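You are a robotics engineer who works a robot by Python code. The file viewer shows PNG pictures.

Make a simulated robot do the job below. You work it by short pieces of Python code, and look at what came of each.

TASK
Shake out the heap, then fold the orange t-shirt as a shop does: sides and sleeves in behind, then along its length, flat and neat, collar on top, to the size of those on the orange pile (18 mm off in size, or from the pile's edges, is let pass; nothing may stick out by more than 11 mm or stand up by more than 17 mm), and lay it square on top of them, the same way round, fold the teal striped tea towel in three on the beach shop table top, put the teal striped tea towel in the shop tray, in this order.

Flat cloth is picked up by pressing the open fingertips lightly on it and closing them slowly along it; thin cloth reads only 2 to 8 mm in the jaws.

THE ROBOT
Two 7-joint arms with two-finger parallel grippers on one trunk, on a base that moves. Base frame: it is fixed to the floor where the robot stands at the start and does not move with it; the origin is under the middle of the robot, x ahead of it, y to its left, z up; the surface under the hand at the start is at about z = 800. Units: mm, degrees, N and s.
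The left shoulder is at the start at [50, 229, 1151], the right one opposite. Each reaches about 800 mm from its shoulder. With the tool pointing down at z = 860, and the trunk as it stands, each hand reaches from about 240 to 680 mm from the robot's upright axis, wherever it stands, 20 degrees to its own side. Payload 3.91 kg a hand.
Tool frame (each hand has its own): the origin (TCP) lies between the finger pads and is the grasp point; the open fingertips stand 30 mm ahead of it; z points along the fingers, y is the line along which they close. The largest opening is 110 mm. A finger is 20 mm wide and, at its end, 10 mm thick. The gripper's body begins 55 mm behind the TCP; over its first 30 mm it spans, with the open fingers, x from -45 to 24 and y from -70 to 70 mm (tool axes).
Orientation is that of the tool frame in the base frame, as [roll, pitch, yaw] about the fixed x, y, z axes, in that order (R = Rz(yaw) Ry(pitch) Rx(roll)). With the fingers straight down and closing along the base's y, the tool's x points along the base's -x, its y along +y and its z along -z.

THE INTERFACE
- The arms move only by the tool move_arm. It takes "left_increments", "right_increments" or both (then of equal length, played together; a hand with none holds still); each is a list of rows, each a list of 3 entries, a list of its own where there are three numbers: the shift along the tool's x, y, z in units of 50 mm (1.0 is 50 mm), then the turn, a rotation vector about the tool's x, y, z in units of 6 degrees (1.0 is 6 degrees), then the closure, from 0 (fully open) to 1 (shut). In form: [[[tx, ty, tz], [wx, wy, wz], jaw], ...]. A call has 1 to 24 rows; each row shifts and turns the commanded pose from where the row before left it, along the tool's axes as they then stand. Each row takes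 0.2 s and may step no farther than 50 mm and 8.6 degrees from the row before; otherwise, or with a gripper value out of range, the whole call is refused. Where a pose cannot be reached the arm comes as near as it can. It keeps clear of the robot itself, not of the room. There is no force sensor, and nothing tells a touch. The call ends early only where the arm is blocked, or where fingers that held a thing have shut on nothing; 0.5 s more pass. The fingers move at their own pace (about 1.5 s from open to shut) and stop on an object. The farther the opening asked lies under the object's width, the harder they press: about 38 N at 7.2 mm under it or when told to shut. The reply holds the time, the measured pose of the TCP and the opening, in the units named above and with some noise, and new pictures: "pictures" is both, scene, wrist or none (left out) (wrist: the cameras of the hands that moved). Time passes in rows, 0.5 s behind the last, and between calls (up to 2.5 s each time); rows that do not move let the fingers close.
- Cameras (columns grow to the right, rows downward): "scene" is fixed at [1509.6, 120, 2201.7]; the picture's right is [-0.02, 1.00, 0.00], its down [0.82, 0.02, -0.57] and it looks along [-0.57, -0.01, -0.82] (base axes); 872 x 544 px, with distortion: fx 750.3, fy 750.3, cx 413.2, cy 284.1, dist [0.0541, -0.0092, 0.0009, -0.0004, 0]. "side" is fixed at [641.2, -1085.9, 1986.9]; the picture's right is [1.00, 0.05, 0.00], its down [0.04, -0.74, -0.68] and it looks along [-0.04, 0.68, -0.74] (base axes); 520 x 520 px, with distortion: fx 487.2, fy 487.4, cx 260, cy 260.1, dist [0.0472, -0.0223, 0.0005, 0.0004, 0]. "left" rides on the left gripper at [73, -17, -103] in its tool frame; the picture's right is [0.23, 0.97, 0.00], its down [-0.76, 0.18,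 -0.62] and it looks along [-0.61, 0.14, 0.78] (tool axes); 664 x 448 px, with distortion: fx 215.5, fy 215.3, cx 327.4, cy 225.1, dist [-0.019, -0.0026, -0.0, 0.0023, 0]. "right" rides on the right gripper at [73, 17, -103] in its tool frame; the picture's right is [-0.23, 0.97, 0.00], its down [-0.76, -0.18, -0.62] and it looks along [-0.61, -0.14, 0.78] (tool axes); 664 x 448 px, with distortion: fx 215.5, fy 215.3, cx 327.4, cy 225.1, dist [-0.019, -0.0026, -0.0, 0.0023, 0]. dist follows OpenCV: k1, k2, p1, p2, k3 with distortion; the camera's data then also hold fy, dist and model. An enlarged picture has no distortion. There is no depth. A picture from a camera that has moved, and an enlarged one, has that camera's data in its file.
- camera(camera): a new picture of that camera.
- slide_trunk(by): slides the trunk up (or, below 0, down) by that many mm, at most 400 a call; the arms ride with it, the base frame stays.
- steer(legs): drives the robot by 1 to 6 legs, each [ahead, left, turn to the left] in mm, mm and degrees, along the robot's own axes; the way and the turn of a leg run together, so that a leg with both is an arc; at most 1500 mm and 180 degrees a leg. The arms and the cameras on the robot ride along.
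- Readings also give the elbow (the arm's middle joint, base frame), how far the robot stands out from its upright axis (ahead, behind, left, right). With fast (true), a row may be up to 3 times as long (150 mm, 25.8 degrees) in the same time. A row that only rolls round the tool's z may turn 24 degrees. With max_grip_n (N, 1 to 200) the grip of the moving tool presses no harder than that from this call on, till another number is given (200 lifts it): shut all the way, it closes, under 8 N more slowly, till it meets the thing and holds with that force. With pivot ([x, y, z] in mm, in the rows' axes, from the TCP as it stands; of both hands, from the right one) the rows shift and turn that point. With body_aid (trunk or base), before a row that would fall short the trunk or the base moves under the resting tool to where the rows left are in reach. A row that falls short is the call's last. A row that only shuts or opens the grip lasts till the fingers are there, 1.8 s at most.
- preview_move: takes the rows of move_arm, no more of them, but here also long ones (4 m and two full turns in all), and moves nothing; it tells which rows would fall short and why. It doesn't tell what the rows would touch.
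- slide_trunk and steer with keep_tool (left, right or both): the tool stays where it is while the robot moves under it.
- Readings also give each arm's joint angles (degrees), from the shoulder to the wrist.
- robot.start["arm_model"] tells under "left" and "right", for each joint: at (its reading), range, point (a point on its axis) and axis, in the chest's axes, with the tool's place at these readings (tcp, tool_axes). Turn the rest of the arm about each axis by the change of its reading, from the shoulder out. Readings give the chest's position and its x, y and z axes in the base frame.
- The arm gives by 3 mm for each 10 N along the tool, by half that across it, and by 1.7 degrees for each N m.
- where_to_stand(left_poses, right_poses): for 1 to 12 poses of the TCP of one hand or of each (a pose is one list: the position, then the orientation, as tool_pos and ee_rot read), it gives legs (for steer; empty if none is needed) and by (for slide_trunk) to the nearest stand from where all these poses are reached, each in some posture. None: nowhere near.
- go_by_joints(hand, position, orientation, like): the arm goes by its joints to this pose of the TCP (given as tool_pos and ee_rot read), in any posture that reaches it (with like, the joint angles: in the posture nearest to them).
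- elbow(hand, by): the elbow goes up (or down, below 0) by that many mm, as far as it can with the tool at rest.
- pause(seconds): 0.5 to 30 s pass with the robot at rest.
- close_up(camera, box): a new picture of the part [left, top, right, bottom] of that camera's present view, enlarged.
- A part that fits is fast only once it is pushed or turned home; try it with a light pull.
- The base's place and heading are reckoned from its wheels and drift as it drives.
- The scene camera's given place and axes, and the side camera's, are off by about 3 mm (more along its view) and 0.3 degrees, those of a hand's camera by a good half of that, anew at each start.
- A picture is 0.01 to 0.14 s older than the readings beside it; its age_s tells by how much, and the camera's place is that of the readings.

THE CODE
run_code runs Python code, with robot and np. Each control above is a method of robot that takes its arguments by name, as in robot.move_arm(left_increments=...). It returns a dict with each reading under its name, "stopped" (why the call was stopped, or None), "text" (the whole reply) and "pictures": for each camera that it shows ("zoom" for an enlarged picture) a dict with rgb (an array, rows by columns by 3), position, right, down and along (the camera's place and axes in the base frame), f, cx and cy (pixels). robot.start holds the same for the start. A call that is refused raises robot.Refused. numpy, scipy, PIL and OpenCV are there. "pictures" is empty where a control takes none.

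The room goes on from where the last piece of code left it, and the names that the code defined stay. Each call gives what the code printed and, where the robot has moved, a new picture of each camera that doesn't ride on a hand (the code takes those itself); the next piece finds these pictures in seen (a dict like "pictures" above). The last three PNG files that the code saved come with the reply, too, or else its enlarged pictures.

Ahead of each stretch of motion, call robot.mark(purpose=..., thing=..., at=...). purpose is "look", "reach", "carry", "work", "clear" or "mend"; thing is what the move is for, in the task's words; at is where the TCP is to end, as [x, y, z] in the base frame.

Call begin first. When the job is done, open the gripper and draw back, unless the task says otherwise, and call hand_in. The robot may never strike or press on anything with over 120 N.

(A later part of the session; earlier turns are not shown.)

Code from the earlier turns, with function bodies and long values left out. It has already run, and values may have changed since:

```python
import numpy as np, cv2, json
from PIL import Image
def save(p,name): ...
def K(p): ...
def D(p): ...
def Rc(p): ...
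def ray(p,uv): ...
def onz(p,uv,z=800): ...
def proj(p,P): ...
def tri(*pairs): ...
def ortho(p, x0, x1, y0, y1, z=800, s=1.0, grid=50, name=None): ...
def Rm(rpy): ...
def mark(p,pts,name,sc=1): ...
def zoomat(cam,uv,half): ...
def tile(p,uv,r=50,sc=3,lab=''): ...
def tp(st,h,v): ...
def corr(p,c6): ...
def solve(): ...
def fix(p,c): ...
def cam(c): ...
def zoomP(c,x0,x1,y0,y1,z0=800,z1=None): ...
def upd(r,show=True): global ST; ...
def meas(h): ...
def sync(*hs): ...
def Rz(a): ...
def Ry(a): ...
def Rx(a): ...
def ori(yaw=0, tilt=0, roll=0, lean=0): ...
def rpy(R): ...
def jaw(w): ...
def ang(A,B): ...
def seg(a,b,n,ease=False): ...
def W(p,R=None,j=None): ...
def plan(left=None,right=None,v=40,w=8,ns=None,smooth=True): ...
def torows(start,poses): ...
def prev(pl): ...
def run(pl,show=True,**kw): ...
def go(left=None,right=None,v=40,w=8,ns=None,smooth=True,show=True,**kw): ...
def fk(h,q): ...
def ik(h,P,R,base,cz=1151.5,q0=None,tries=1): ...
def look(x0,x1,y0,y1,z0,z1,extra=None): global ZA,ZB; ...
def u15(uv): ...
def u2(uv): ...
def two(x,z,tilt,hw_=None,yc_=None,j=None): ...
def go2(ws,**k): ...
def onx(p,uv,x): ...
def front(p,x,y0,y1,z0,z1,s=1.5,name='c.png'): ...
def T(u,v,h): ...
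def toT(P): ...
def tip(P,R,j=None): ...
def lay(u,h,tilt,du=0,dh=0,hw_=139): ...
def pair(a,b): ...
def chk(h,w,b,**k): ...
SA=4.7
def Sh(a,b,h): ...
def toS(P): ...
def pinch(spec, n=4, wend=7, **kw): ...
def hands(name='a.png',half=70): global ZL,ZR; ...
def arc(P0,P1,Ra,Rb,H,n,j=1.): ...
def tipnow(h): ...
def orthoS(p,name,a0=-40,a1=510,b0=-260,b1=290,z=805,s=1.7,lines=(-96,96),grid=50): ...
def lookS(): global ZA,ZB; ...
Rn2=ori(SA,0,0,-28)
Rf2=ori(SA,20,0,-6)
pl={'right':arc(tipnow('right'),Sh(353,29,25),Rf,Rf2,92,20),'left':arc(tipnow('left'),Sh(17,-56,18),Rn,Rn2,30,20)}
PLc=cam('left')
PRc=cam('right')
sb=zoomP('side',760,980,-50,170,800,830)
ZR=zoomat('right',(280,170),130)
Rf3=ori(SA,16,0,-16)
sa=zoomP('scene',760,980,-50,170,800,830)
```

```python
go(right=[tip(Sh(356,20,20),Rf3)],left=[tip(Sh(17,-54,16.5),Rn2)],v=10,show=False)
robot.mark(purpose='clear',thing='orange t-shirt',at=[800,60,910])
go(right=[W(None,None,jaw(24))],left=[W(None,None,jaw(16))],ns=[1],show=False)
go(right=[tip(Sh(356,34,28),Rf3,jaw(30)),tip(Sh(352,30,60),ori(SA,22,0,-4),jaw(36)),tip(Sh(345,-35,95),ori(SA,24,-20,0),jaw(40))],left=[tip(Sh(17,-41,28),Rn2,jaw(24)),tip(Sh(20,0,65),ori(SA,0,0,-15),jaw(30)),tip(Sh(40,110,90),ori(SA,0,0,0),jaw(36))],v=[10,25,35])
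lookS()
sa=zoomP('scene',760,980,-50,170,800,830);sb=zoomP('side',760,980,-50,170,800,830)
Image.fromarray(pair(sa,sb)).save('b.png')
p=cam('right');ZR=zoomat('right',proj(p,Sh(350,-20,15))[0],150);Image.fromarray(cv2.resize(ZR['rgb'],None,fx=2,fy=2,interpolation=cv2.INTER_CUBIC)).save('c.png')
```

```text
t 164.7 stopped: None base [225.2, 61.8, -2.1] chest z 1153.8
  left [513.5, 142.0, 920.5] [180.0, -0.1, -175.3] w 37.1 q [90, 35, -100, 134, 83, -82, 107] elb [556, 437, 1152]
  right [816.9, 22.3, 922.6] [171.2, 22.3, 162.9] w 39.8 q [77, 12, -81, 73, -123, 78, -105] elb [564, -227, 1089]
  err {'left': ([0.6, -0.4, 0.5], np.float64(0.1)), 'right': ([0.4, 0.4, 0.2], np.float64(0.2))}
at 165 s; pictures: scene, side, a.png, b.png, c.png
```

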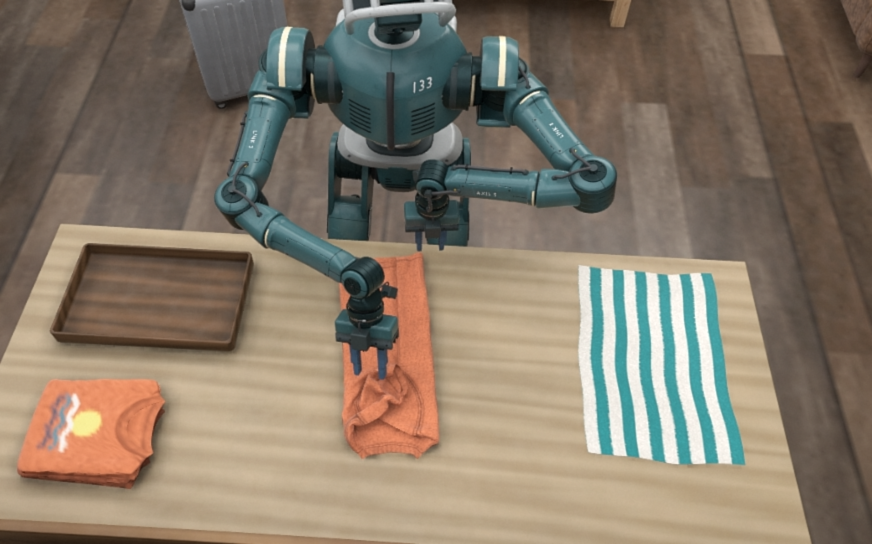

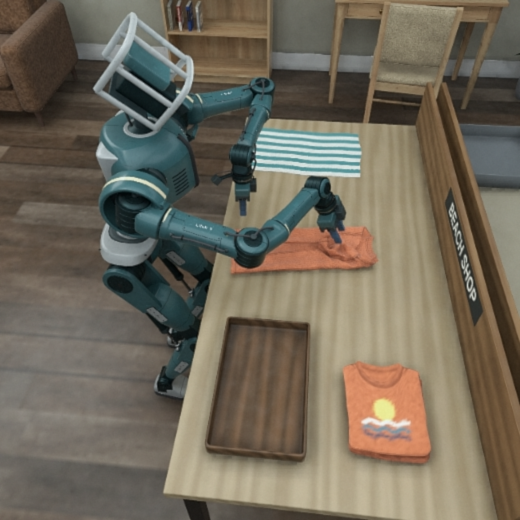

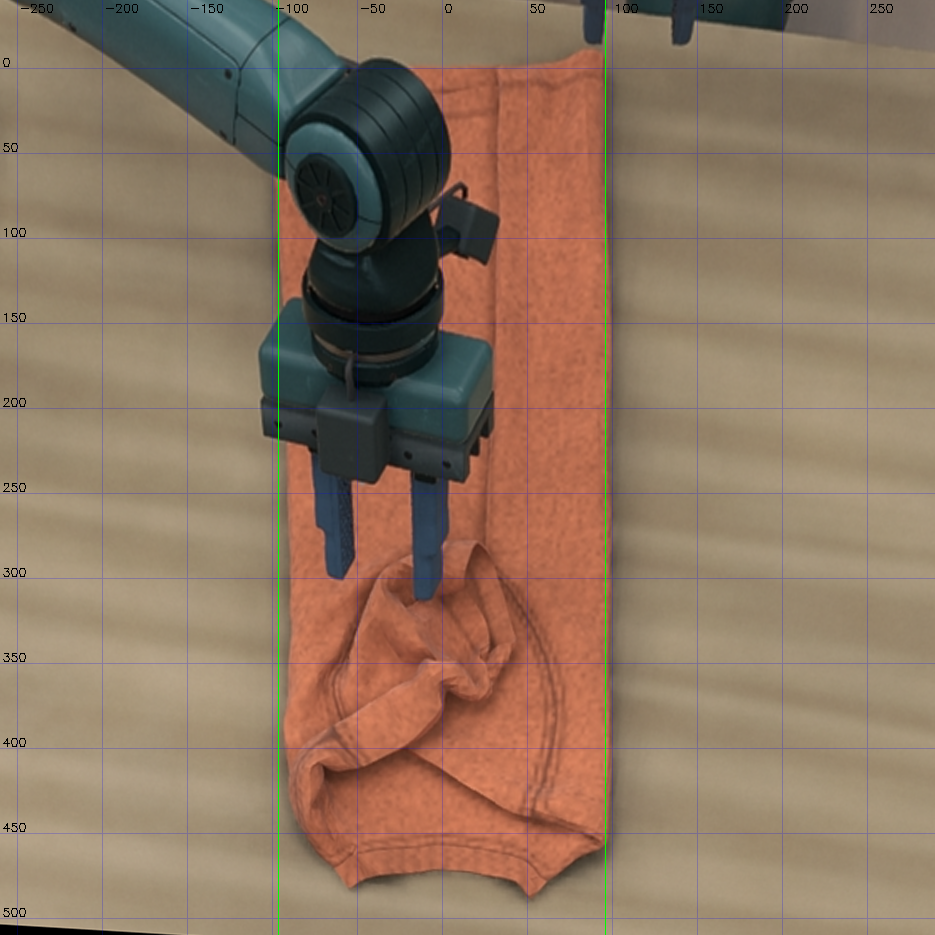

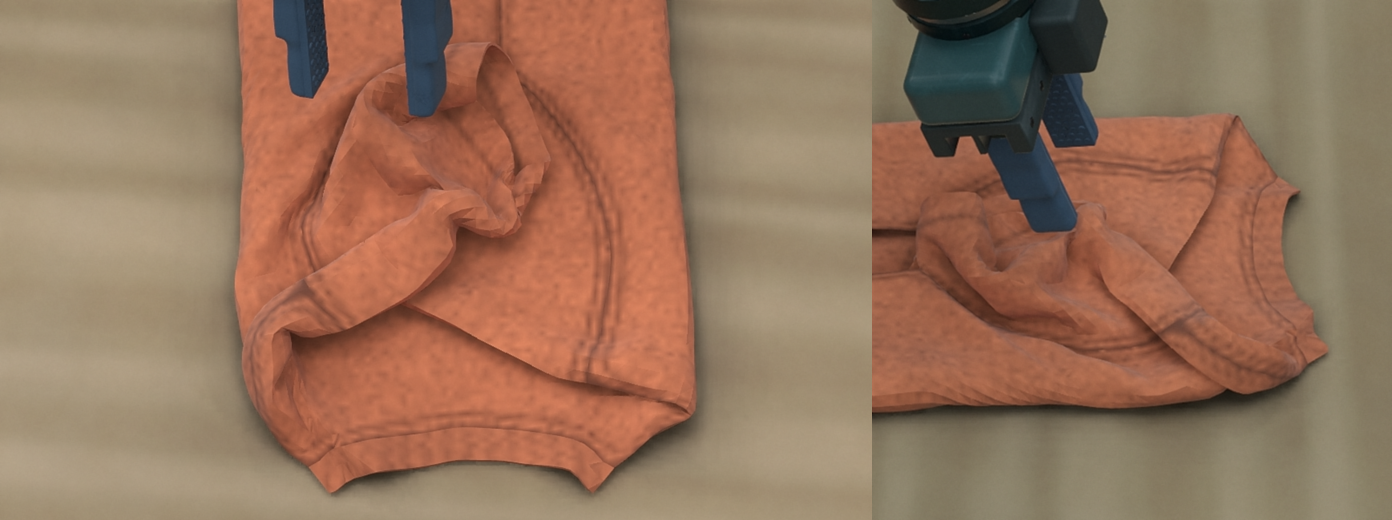

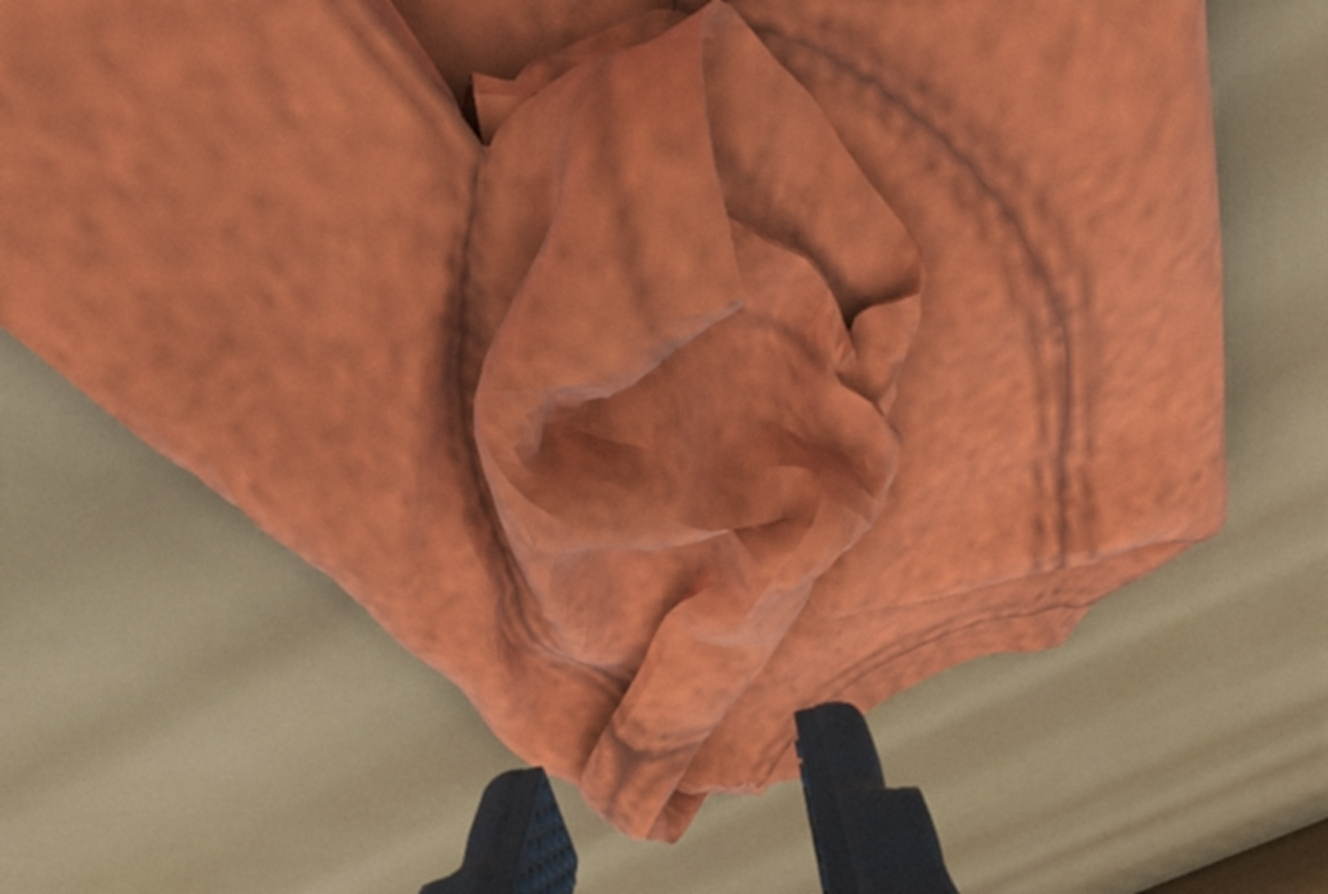

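```python
def tS(*a):X,e=tri(*a);return toS(X),e
print('seam at top line',tS((sa,(305,281)),(sb,(280,330))),tS((sa,(305,281)),(ZR,u2((615,725)))))
print('seam far side',tS((sa,(338,330)),(sb,(328,305))),tS((sa,(338,330)),(ZR,u2((675,778)))))
print('seam floor',tS((sa,(305,235)),(sb,(232,352))),tS((sa,(308,240)),(ZR,u2((545,648)))))
print('near wall corner',tS((sa,(495,43)),(ZR,u2((718,2)))))
print('cuff corner',tS((sa,(550,160)),(ZR,u2((920,290)))))
print('top knot',tS((sa,(440,190)),(ZR,u2((725,533)))),tS((sa,(440,190)),(sb,(198,233))))
print('near fold',tS((sa,(365,100)),(ZR,u2((515,400)))),tS((sa,(385,100)),(sb,(120,268))))
print('underarm',tS((sb,(45,270)),(ZR,u2((485,147)))))
print('stitch floor',tS((sa,(490,150)),(ZR,u2((790,330)))))
print('shoulder roll',tS((sa,(247,370)),(sb,(385,385))))
print('left corner',tS((sa,(692,412)),(sb,(365,115))),'L seam',tS((sa,(592,378)),(sb,(343,178))))
```

```text
seam at top line (array([394.5, -60.9,  24.1]), [2.4, 2.4]) (array([395.5, -65. ,  23.5]), [2.9, 2.9])
seam far side (array([418.9, -47.7,  26.8]), [2.2, 2.2]) (array([419.3, -56.7,  29. ]), [8.1, 8.1])
seam floor (array([370.9, -62.5,  13.6]), [0.2, 0.2]) (array([371.5, -65.4,  13.6]), [4.4, 4.4])
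near wall corner (array([290.6,  22. ,  26.4]), [0.4, 0.4])
cuff corner (array([346.3,  39.1,  21.3]), [4.1, 4.1])
top knot (array([360.3, -10.5,  29.8]), [6.2, 6.2]) (array([361.6,  -3.6,  33. ]), [1.2, 1.2])
near fold (array([314.6, -34.5,  25.7]), [0.4, 0.4]) (array([319.9, -26.2,  34.7]), [0.2, 0.2])
underarm (array([286.3, -14.9,  22.2]), [0.4, 0.4])
stitch floor (array([338.7,  14.9,  19.7]), [2.8, 2.8])
shoulder roll (array([435.8, -88.7,  19.9]), [2.9, 2.9])
left corner (array([461. ,  94.8,  16. ]), [0.1, 0.1]) L seam (array([442.8,  54.4,  12.5]), [0.9, 0.9])
at 165 s; pictures: none, as the robot has not moved
```

```python
Rs=ori(SA-90,0)
robot.mark(purpose='reach',thing='orange t-shirt',at=tip(Sh(338,-8,16),Rs)[0].round().tolist())
upd(robot.steer(legs=[[42,0,0]]),False);sync()
pl=plan(right=[tip(Sh(338,-8,55),Rs,jaw(2)),tip(Sh(338,-8,30),Rs)],v=[20,14])
prev(pl);run(pl)
sa=zoomP('scene',760,980,-50,170,800,830);sb=zoomP('side',760,980,-50,170,800,830)
Image.fromarray(pair(sa,sb)).save('b.png')
p=cam('right');ZR=zoomat('right',proj(p,Sh(345,-20,15))[0],170);Image.fromarray(cv2.resize(ZR['rgb'],None,fx=2,fy=2,interpolation=cv2.INTER_CUBIC)).save('c.png')
```

```text
12 rows: every row is in reach
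t 168.6 stopped: None base [264.6, 56.1, -2.1] chest z 1153.6
  left [555.7, 140.6, 920.5] [180.0, -0.1, -175.3] w 37.1 q [90, 35, -100, 134, 83, -82, 107] elb [598, 435, 1152]
  right [818.8, 49.6, 860.1] [180.0, 0.0, 94.8] w 0.0 q [70, -1, -73, 52, -116, 90, -48] elb [602, -159, 1056]
  err {'right': ([-0.7, 0.4, 0.1], np.float64(0.1))}
at 169 s; pictures: scene, side, b.png, c.png
```

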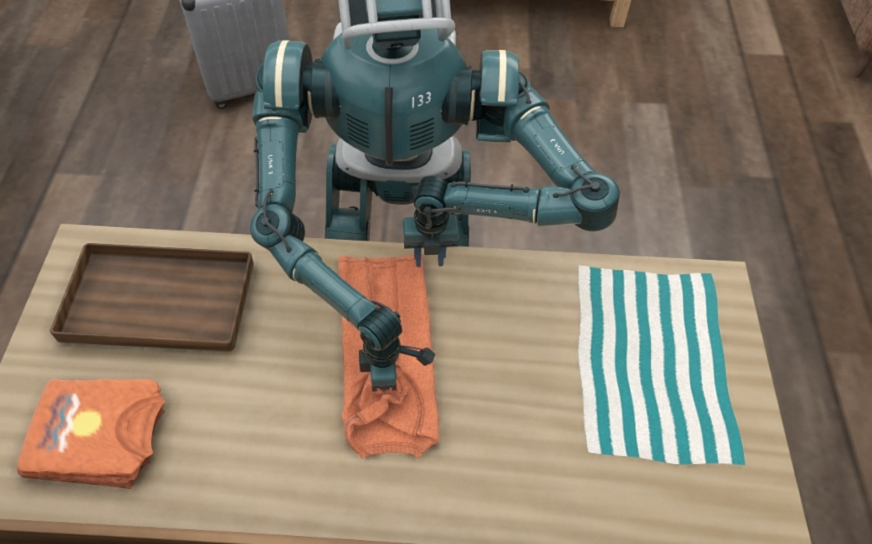

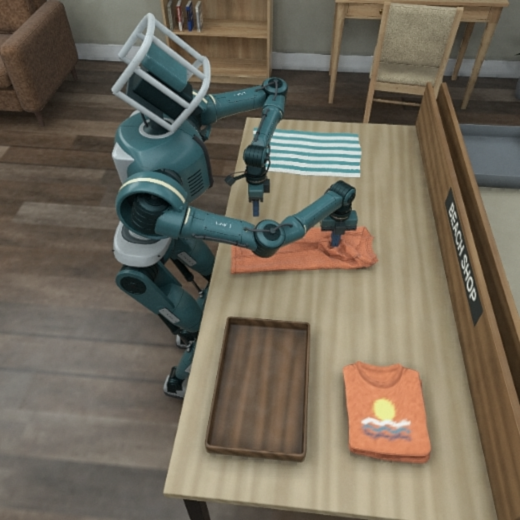

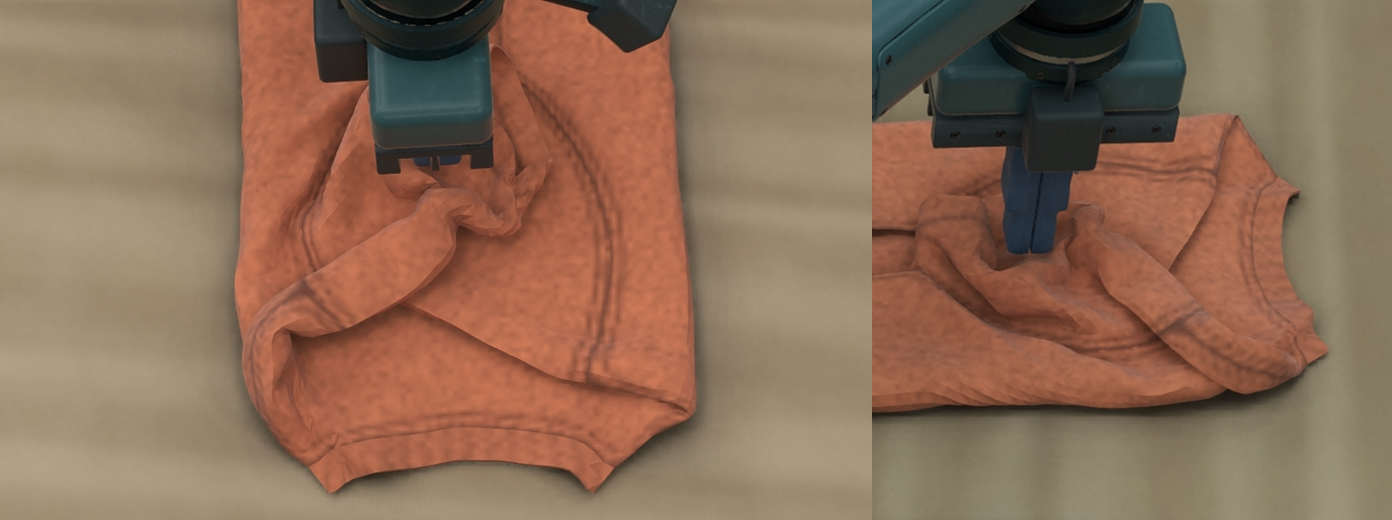

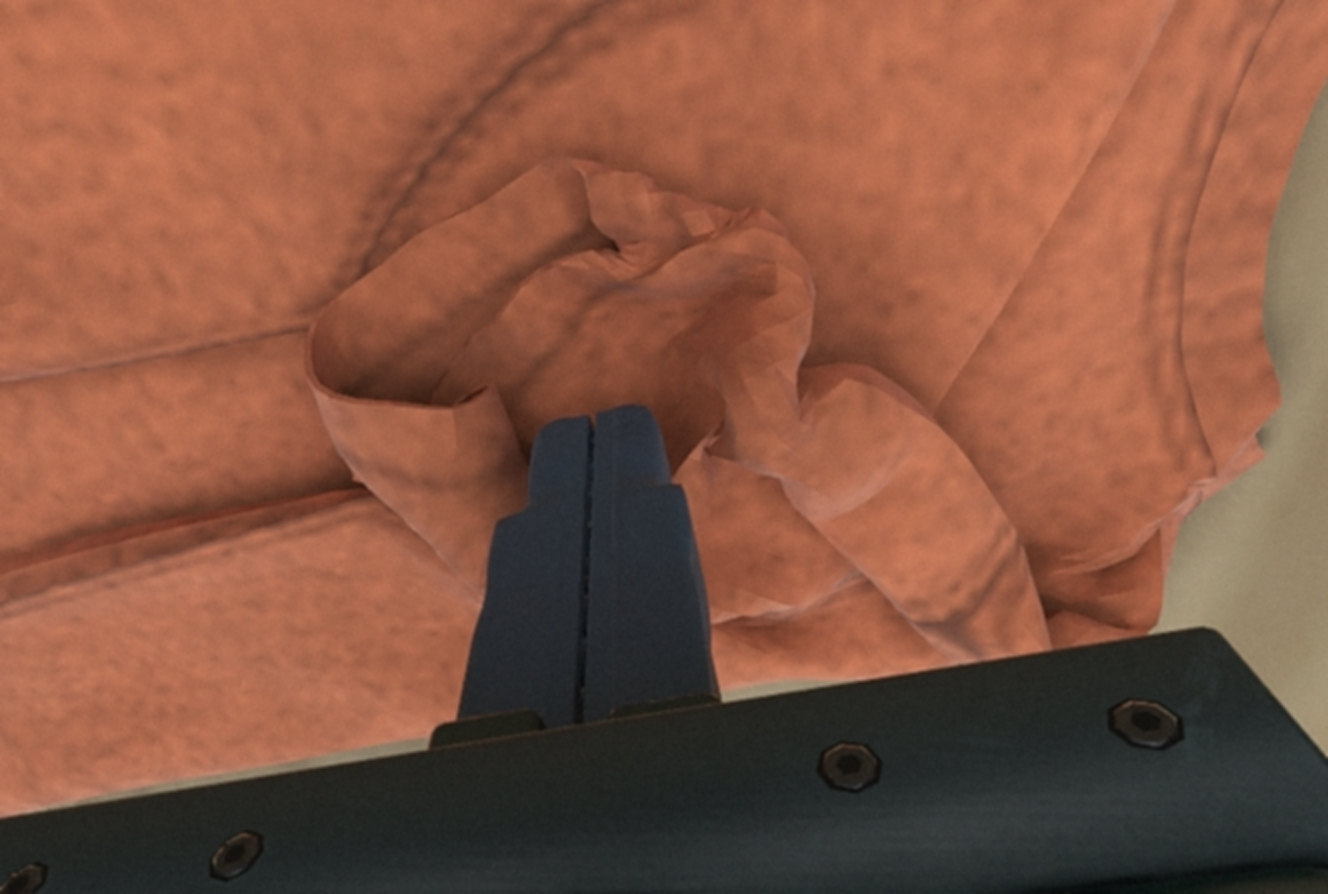

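```python
robot.mark(purpose='work',thing='orange t-shirt',at=tip(Sh(340,16,17),Rs)[0].round().tolist())
go(right=[tip(Sh(338,-8,17),Rs),tip(Sh(339,10,16.5),Rs,jaw(72))],ns=[2,8])
def lookR(c=(345,-10,15),half=190):
    global sa,sb,ZR
    sa=zoomP('scene',760,980,-50,170,800,830);sb=zoomP('side',760,980,-50,170,800,830)
    Image.fromarray(pair(sa,sb)).save('b.png')
    p=cam('right');ZR=zoomat('right',proj(p,Sh(*c))[0],half);Image.fromarray(cv2.resize(ZR['rgb'],None,fx=2,fy=2,interpolation=cv2.INTER_CUBIC)).save('c.png')
lookR()
```

```text
t 170.9 stopped: None base [264.6, 56.1, -2.1] chest z 1153.6
  left [555.6, 140.6, 920.5] [180.0, -0.1, -175.3] w 37.1 q [90, 35, -100, 134, 83, -82, 107] elb [598, 435, 1152]
  right [818.8, 67.4, 846.2] [179.8, -0.1, 94.8] w 71.7 q [70, -5, -74, 47, -116, 88, -48] elb [600, -139, 1054]
  err {'right': ([-0.2, 0.2, -0.3], np.float64(0.2))}
at 171 s; pictures: scene, side, b.png, c.png
```

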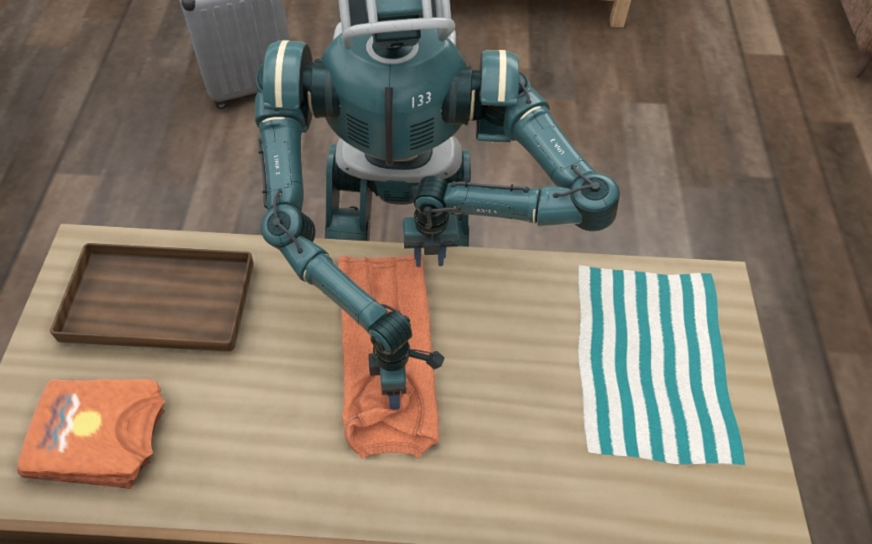

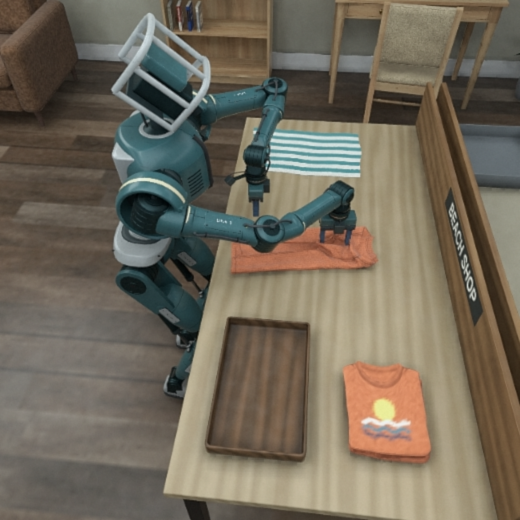

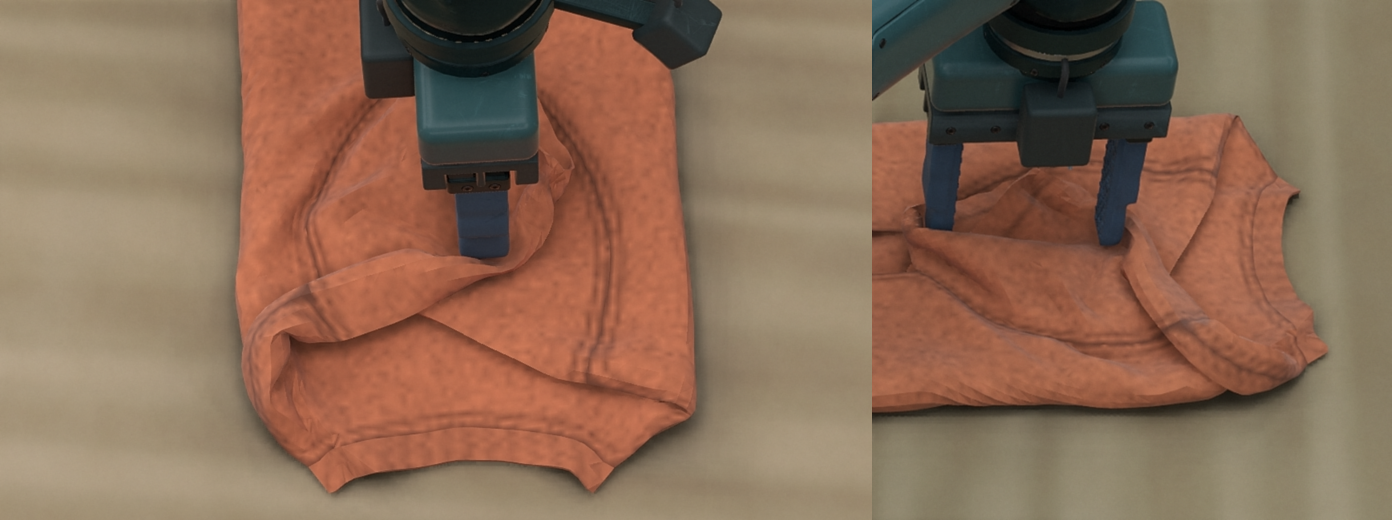

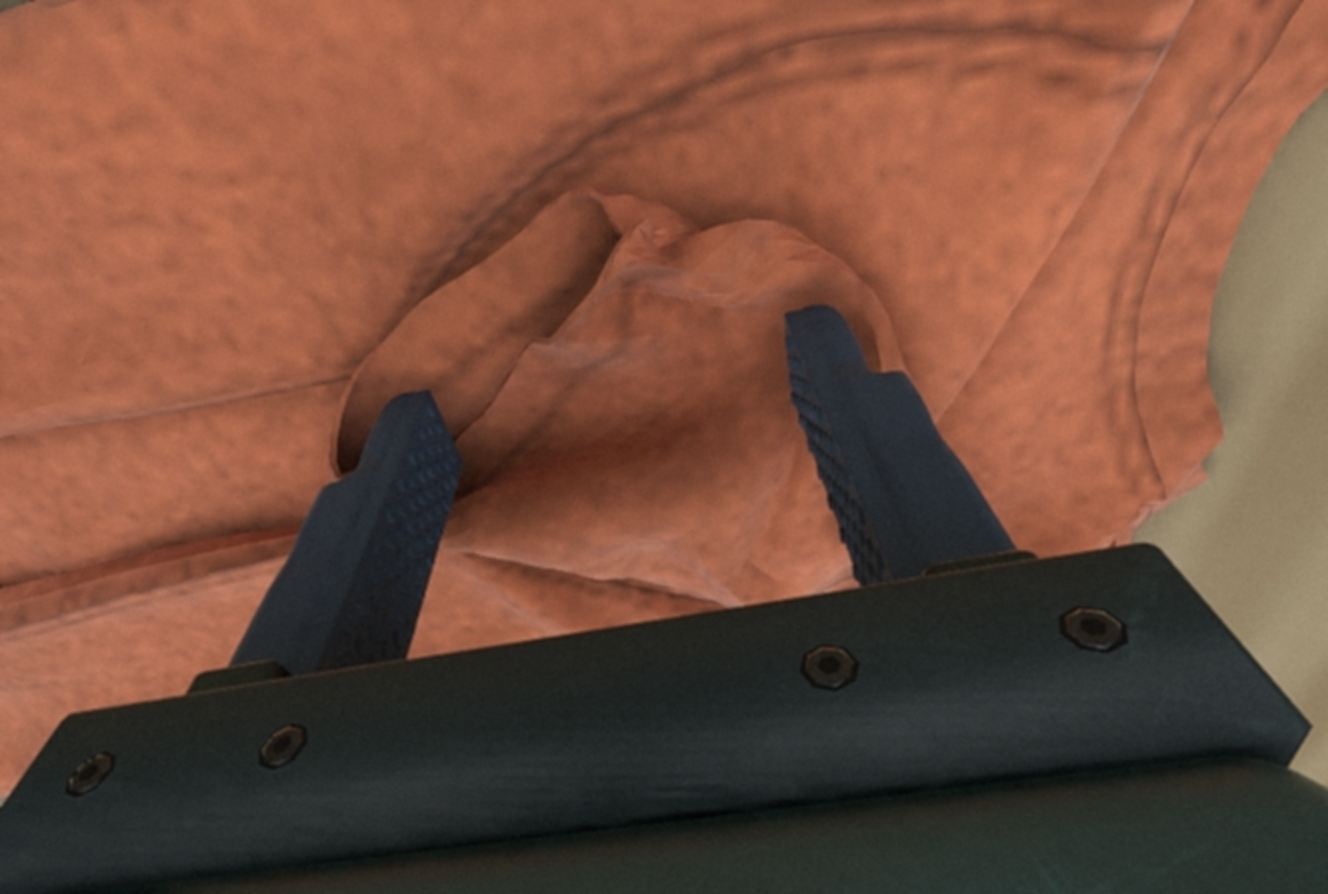

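```python
go(right=[tip(Sh(344,12,16),Rs,0)],ns=[5])
lookR()
```

```text
t 172.3 stopped: None base [264.6, 56.0, -2.1] chest z 1153.6
  left [555.7, 140.6, 920.5] [180.0, -0.1, -175.3] w 37.1 q [90, 35, -100, 134, 83, -82, 107] elb [598, 435, 1152]
  right [823.4, 69.5, 845.2] [179.9, 0.0, 94.7] w 110.2 q [70, -6, -74, 44, -116, 88, -49] elb [600, -131, 1056]
  err {'right': ([-0.5, -0.1, -0.8], np.float64(0.1))}
at 172 s; pictures: scene, side, b.png, c.png
```

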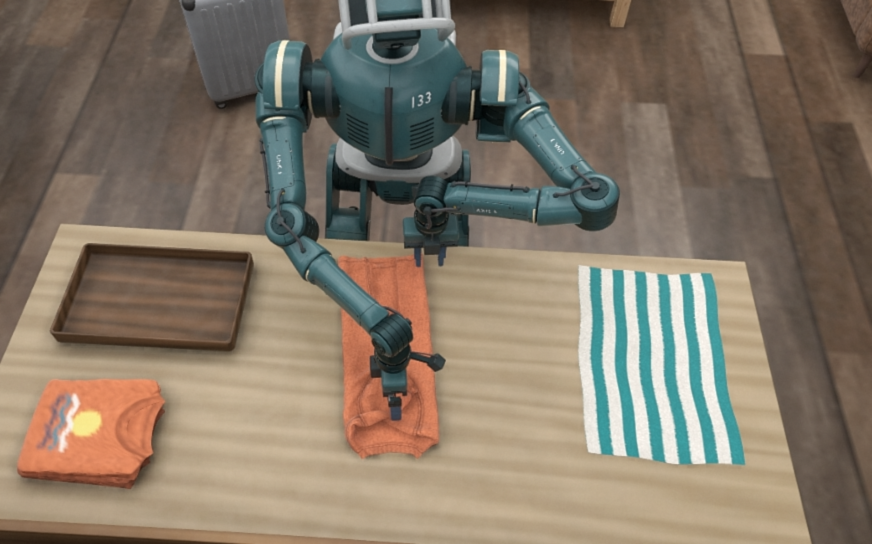

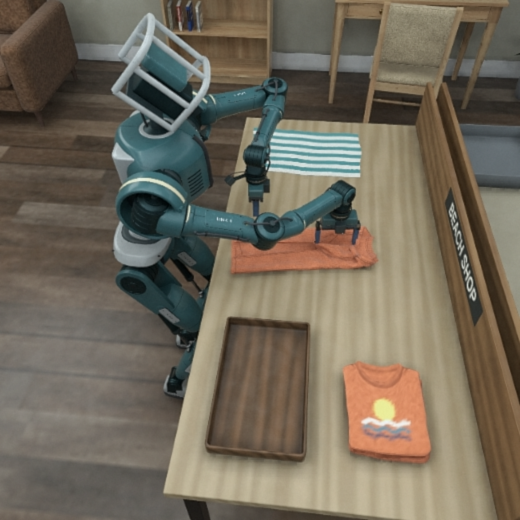

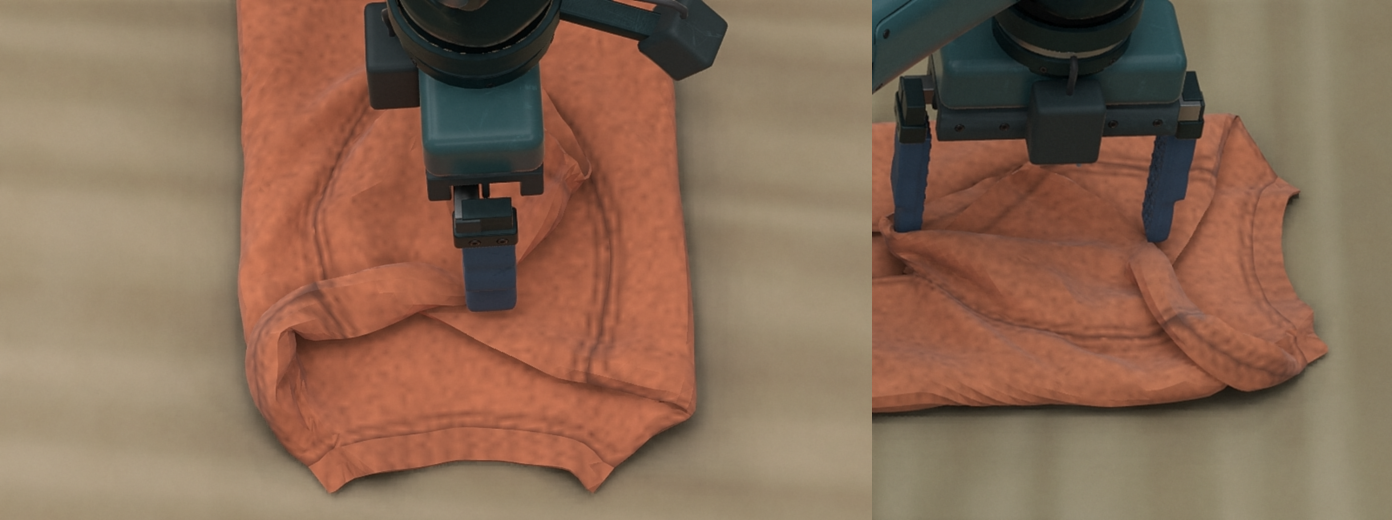

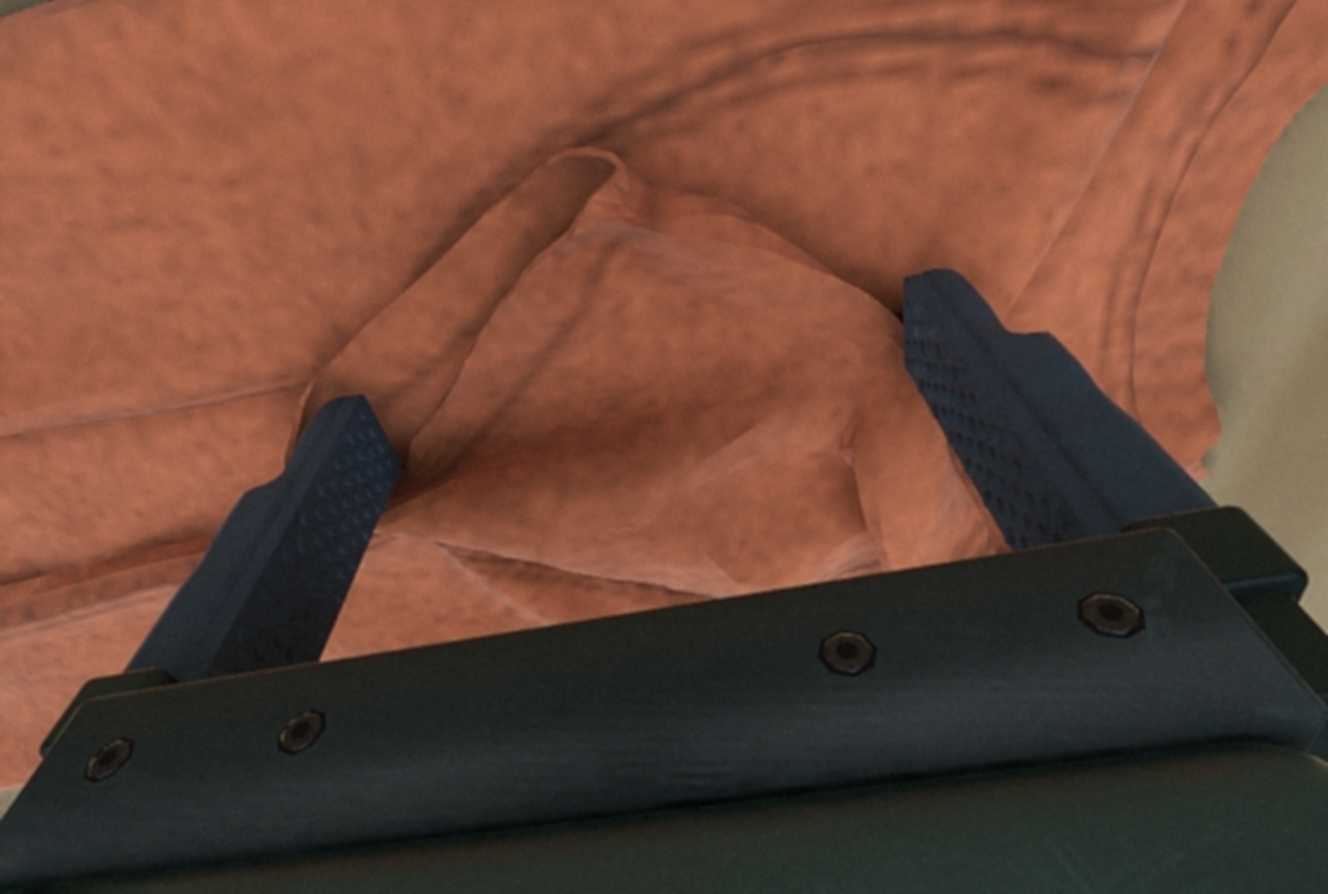

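```python
Rs2=ori(SA,-2.5,-90)
robot.mark(purpose='work',thing='orange t-shirt',at=tip(Sh(374,-54,12),Rs)[0].round().tolist())
pl=plan(right=[tip(Sh(343,10,42),Rs),tip(Sh(312,-54,42),Rs2),tip(Sh(310,-56,15),Rs2),tip(Sh(345,-55,14),Rs2),tip(Sh(376,-52,12),ori(SA,0,-90))],v=[15,28,14,9,9])
prev(pl);run(pl)
lookR((380,-40,15))
```

```text
15 rows: every row is in reach
t 175.6 stopped: None base [264.6, 56.1, -2.1] chest z 1153.8
  left [555.7, 140.5, 920.5] [180.0, -0.1, -175.3] w 37.1 q [90, 35, -100, 134, 83, -82, 107] elb [598, 435, 1152]
  right [860.2, 8.3, 842.2] [180.0, 0.1, 94.8] w 110.2 q [72, -4, -72, 35, -116, 86, -60] elb [604, -145, 1064]
  err {'right': ([-0.8, -0.2, 0.2], np.float64(0.1))}
at 176 s; pictures: scene, side, b.png, c.png
```

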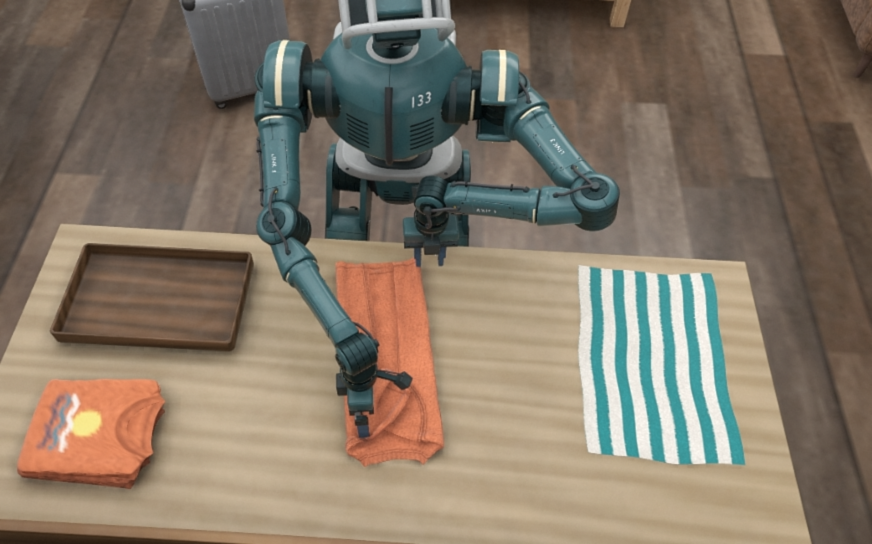

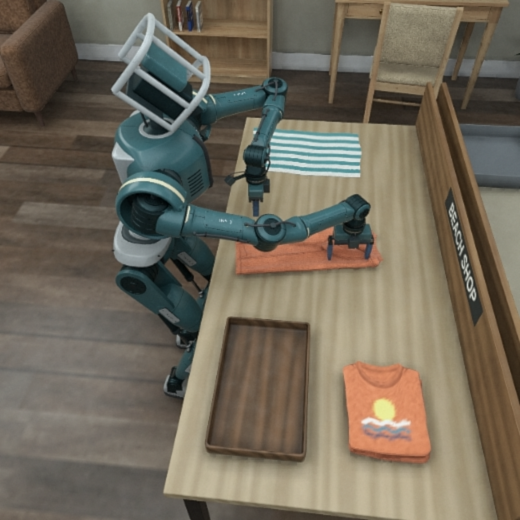

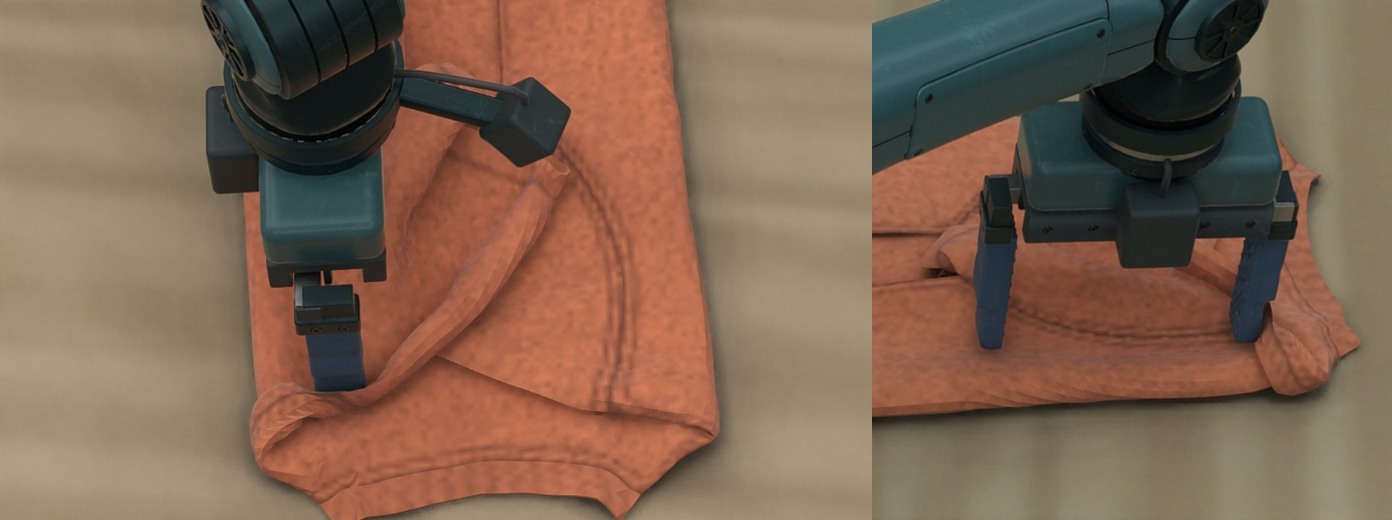

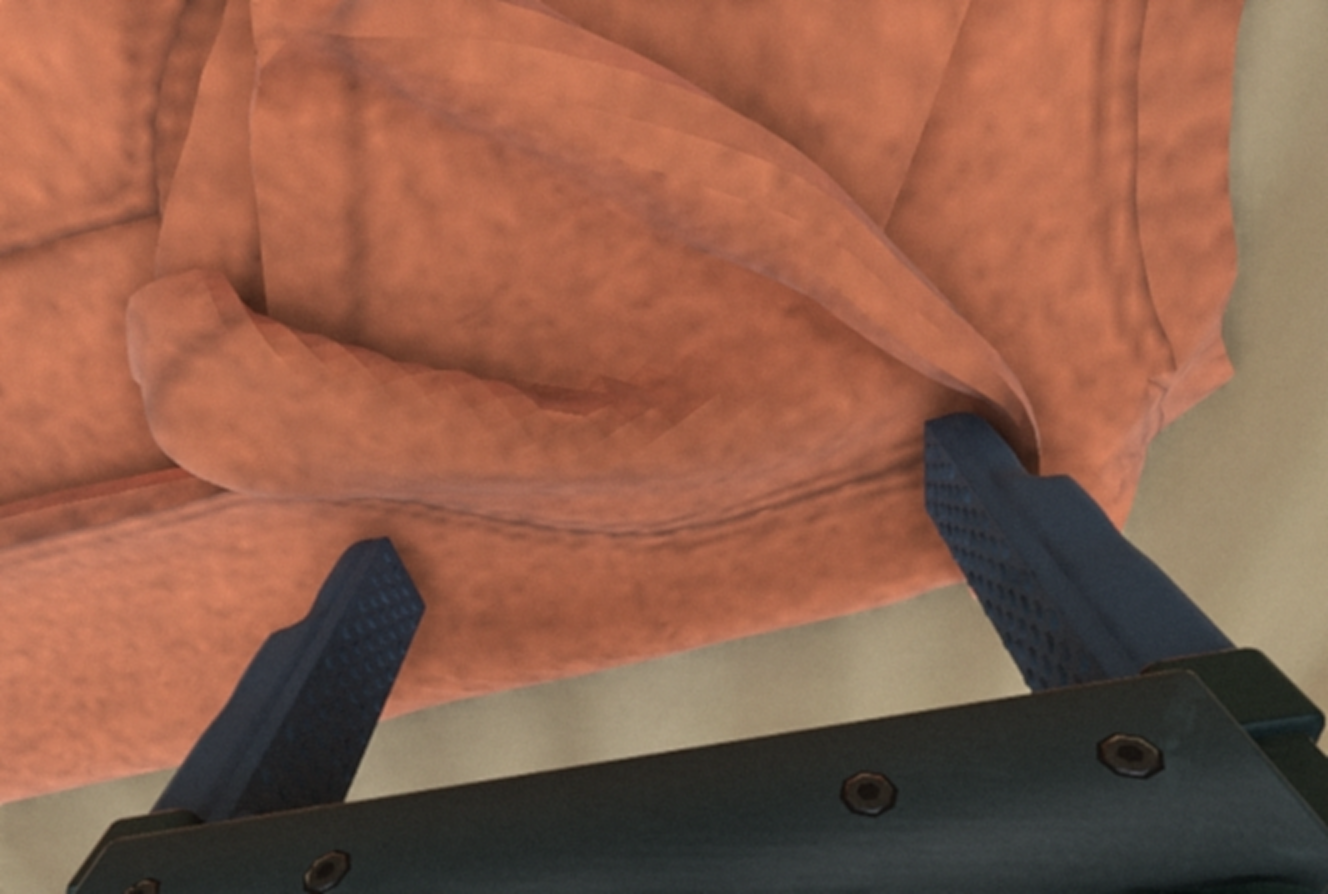

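```python
robot.mark(purpose='work',thing='orange t-shirt',at=[575,30,838])
Ra=ori(SA+1.5,0)
pl=plan(left=[tip((578,45,850),Ra,jaw(100)),tip((580,30,822),Ra),tip((580,30,805.5),Ra)],v=[25,15,6]);prev(pl);run(pl)
z=zoomP('scene',440,1010,-200,300,800,830);orthoS(z,'a.png')
pl=plan(right=[tip(Sh(382,-54,18),ori(SA,1,-90)),tip(Sh(396,-56,20),ori(SA,4,-90)),tip(Sh(408,-56,13),ori(SA,6,-90))],v=6);prev(pl)
```

```text
11 rows: every row is in reach
t 178.3 stopped: None base [264.6, 56.1, -2.1] chest z 1153.1
  left [579.9, 29.7, 836.2] [-179.9, -0.1, -173.7] w 100.3 q [80, 12, -105, 110, 75, -77, 110] elb [630, 318, 1097]
  right [860.2, 7.9, 842.4] [180.0, 0.1, 94.7] w 110.2 q [72, -4, -72, 35, -116, 86, -60] elb [604, -146, 1063]
  err {'left': ([-0.1, -0.3, 0.7], np.float64(0.2))}
8 rows: every row is in reach
at 178 s; pictures: scene, side, a.png
```

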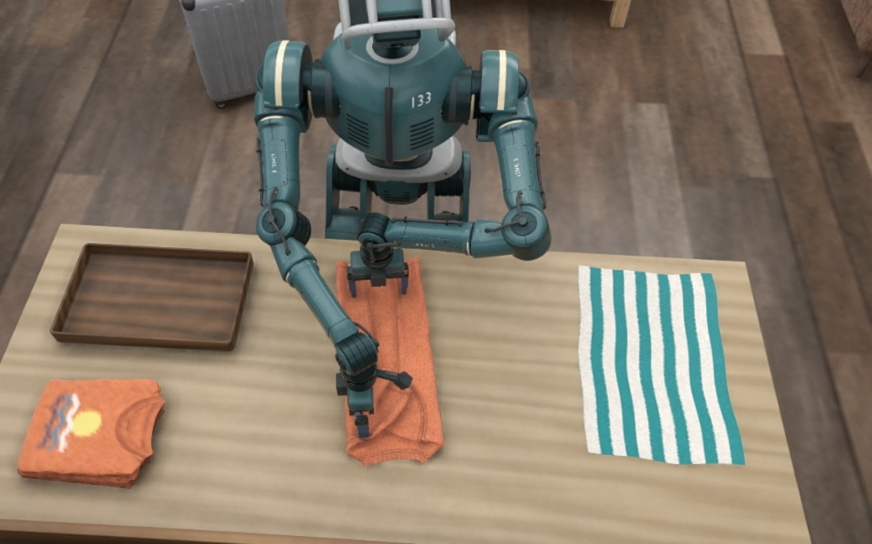

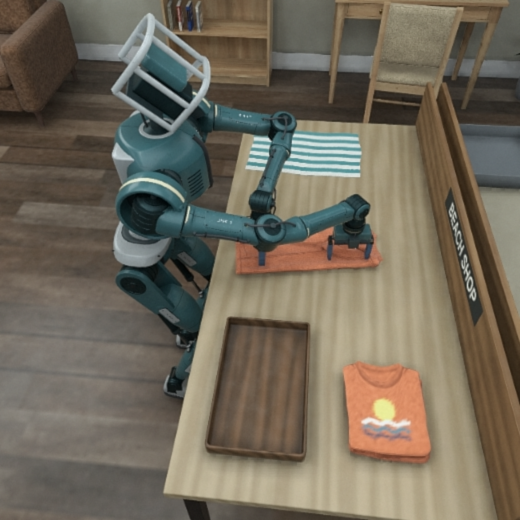

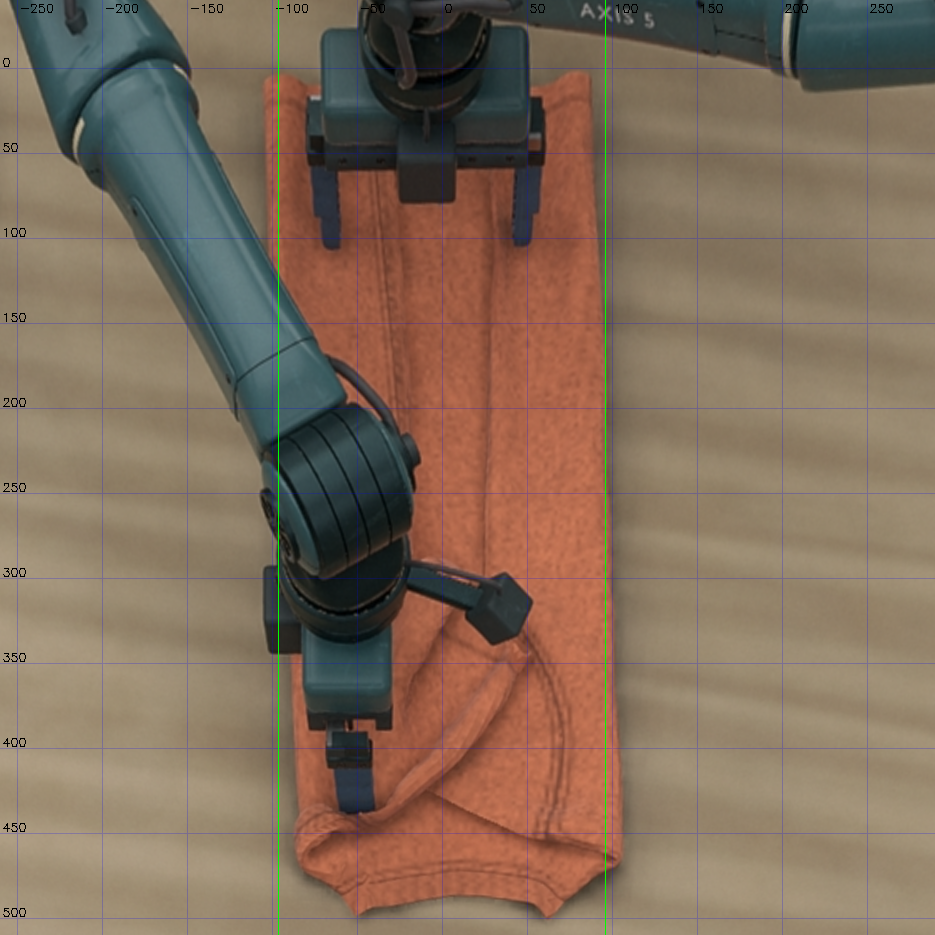

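```python
robot.mark(purpose='work',thing='orange t-shirt',at=[535,25,834])
R0s=ori(SA,0,-90)
pl=plan(left=[tip((578,29.8,804.3),Ra),tip((566,28.4,804.3),Ra),tip((552,26.8,804.3),Ra),tip((536,25,804.3),Ra)],
        right=[tip(Sh(376,-54,15),R0s),tip(Sh(376,-58,20),R0s),tip(Sh(376,-61,18),R0s),tip(Sh(376,-62,12),R0s)],ns=[1,2,3,3])
prev(pl);run(pl)
lookR((400,-40,15))
z=zoomP('scene',420,1010,-200,300,800,830);orthoS(z,'a.png',a0=-60)
```

```text
9 rows: every row is in reach
t 180.6 stopped: None base [264.6, 56.0, -2.1] chest z 1153.0
  left [537.3, 25.2, 835.7] [180.0, 0.2, -173.7] w 100.3 q [79, 9, -106, 116, 72, -79, 118] elb [629, 304, 1088]
  right [861.2, -1.5, 842.4] [180.0, 0.1, 94.7] w 110.2 q [72, -2, -72, 36, -116, 86, -61] elb [604, -154, 1062]
  err {'left': ([1.3, 0.2, 1.4], np.float64(0.2)), 'right': ([-0.6, -0.0, 0.4], np.float64(0.1))}
at 181 s; pictures: scene, side, b.png, c.png, a.png
```

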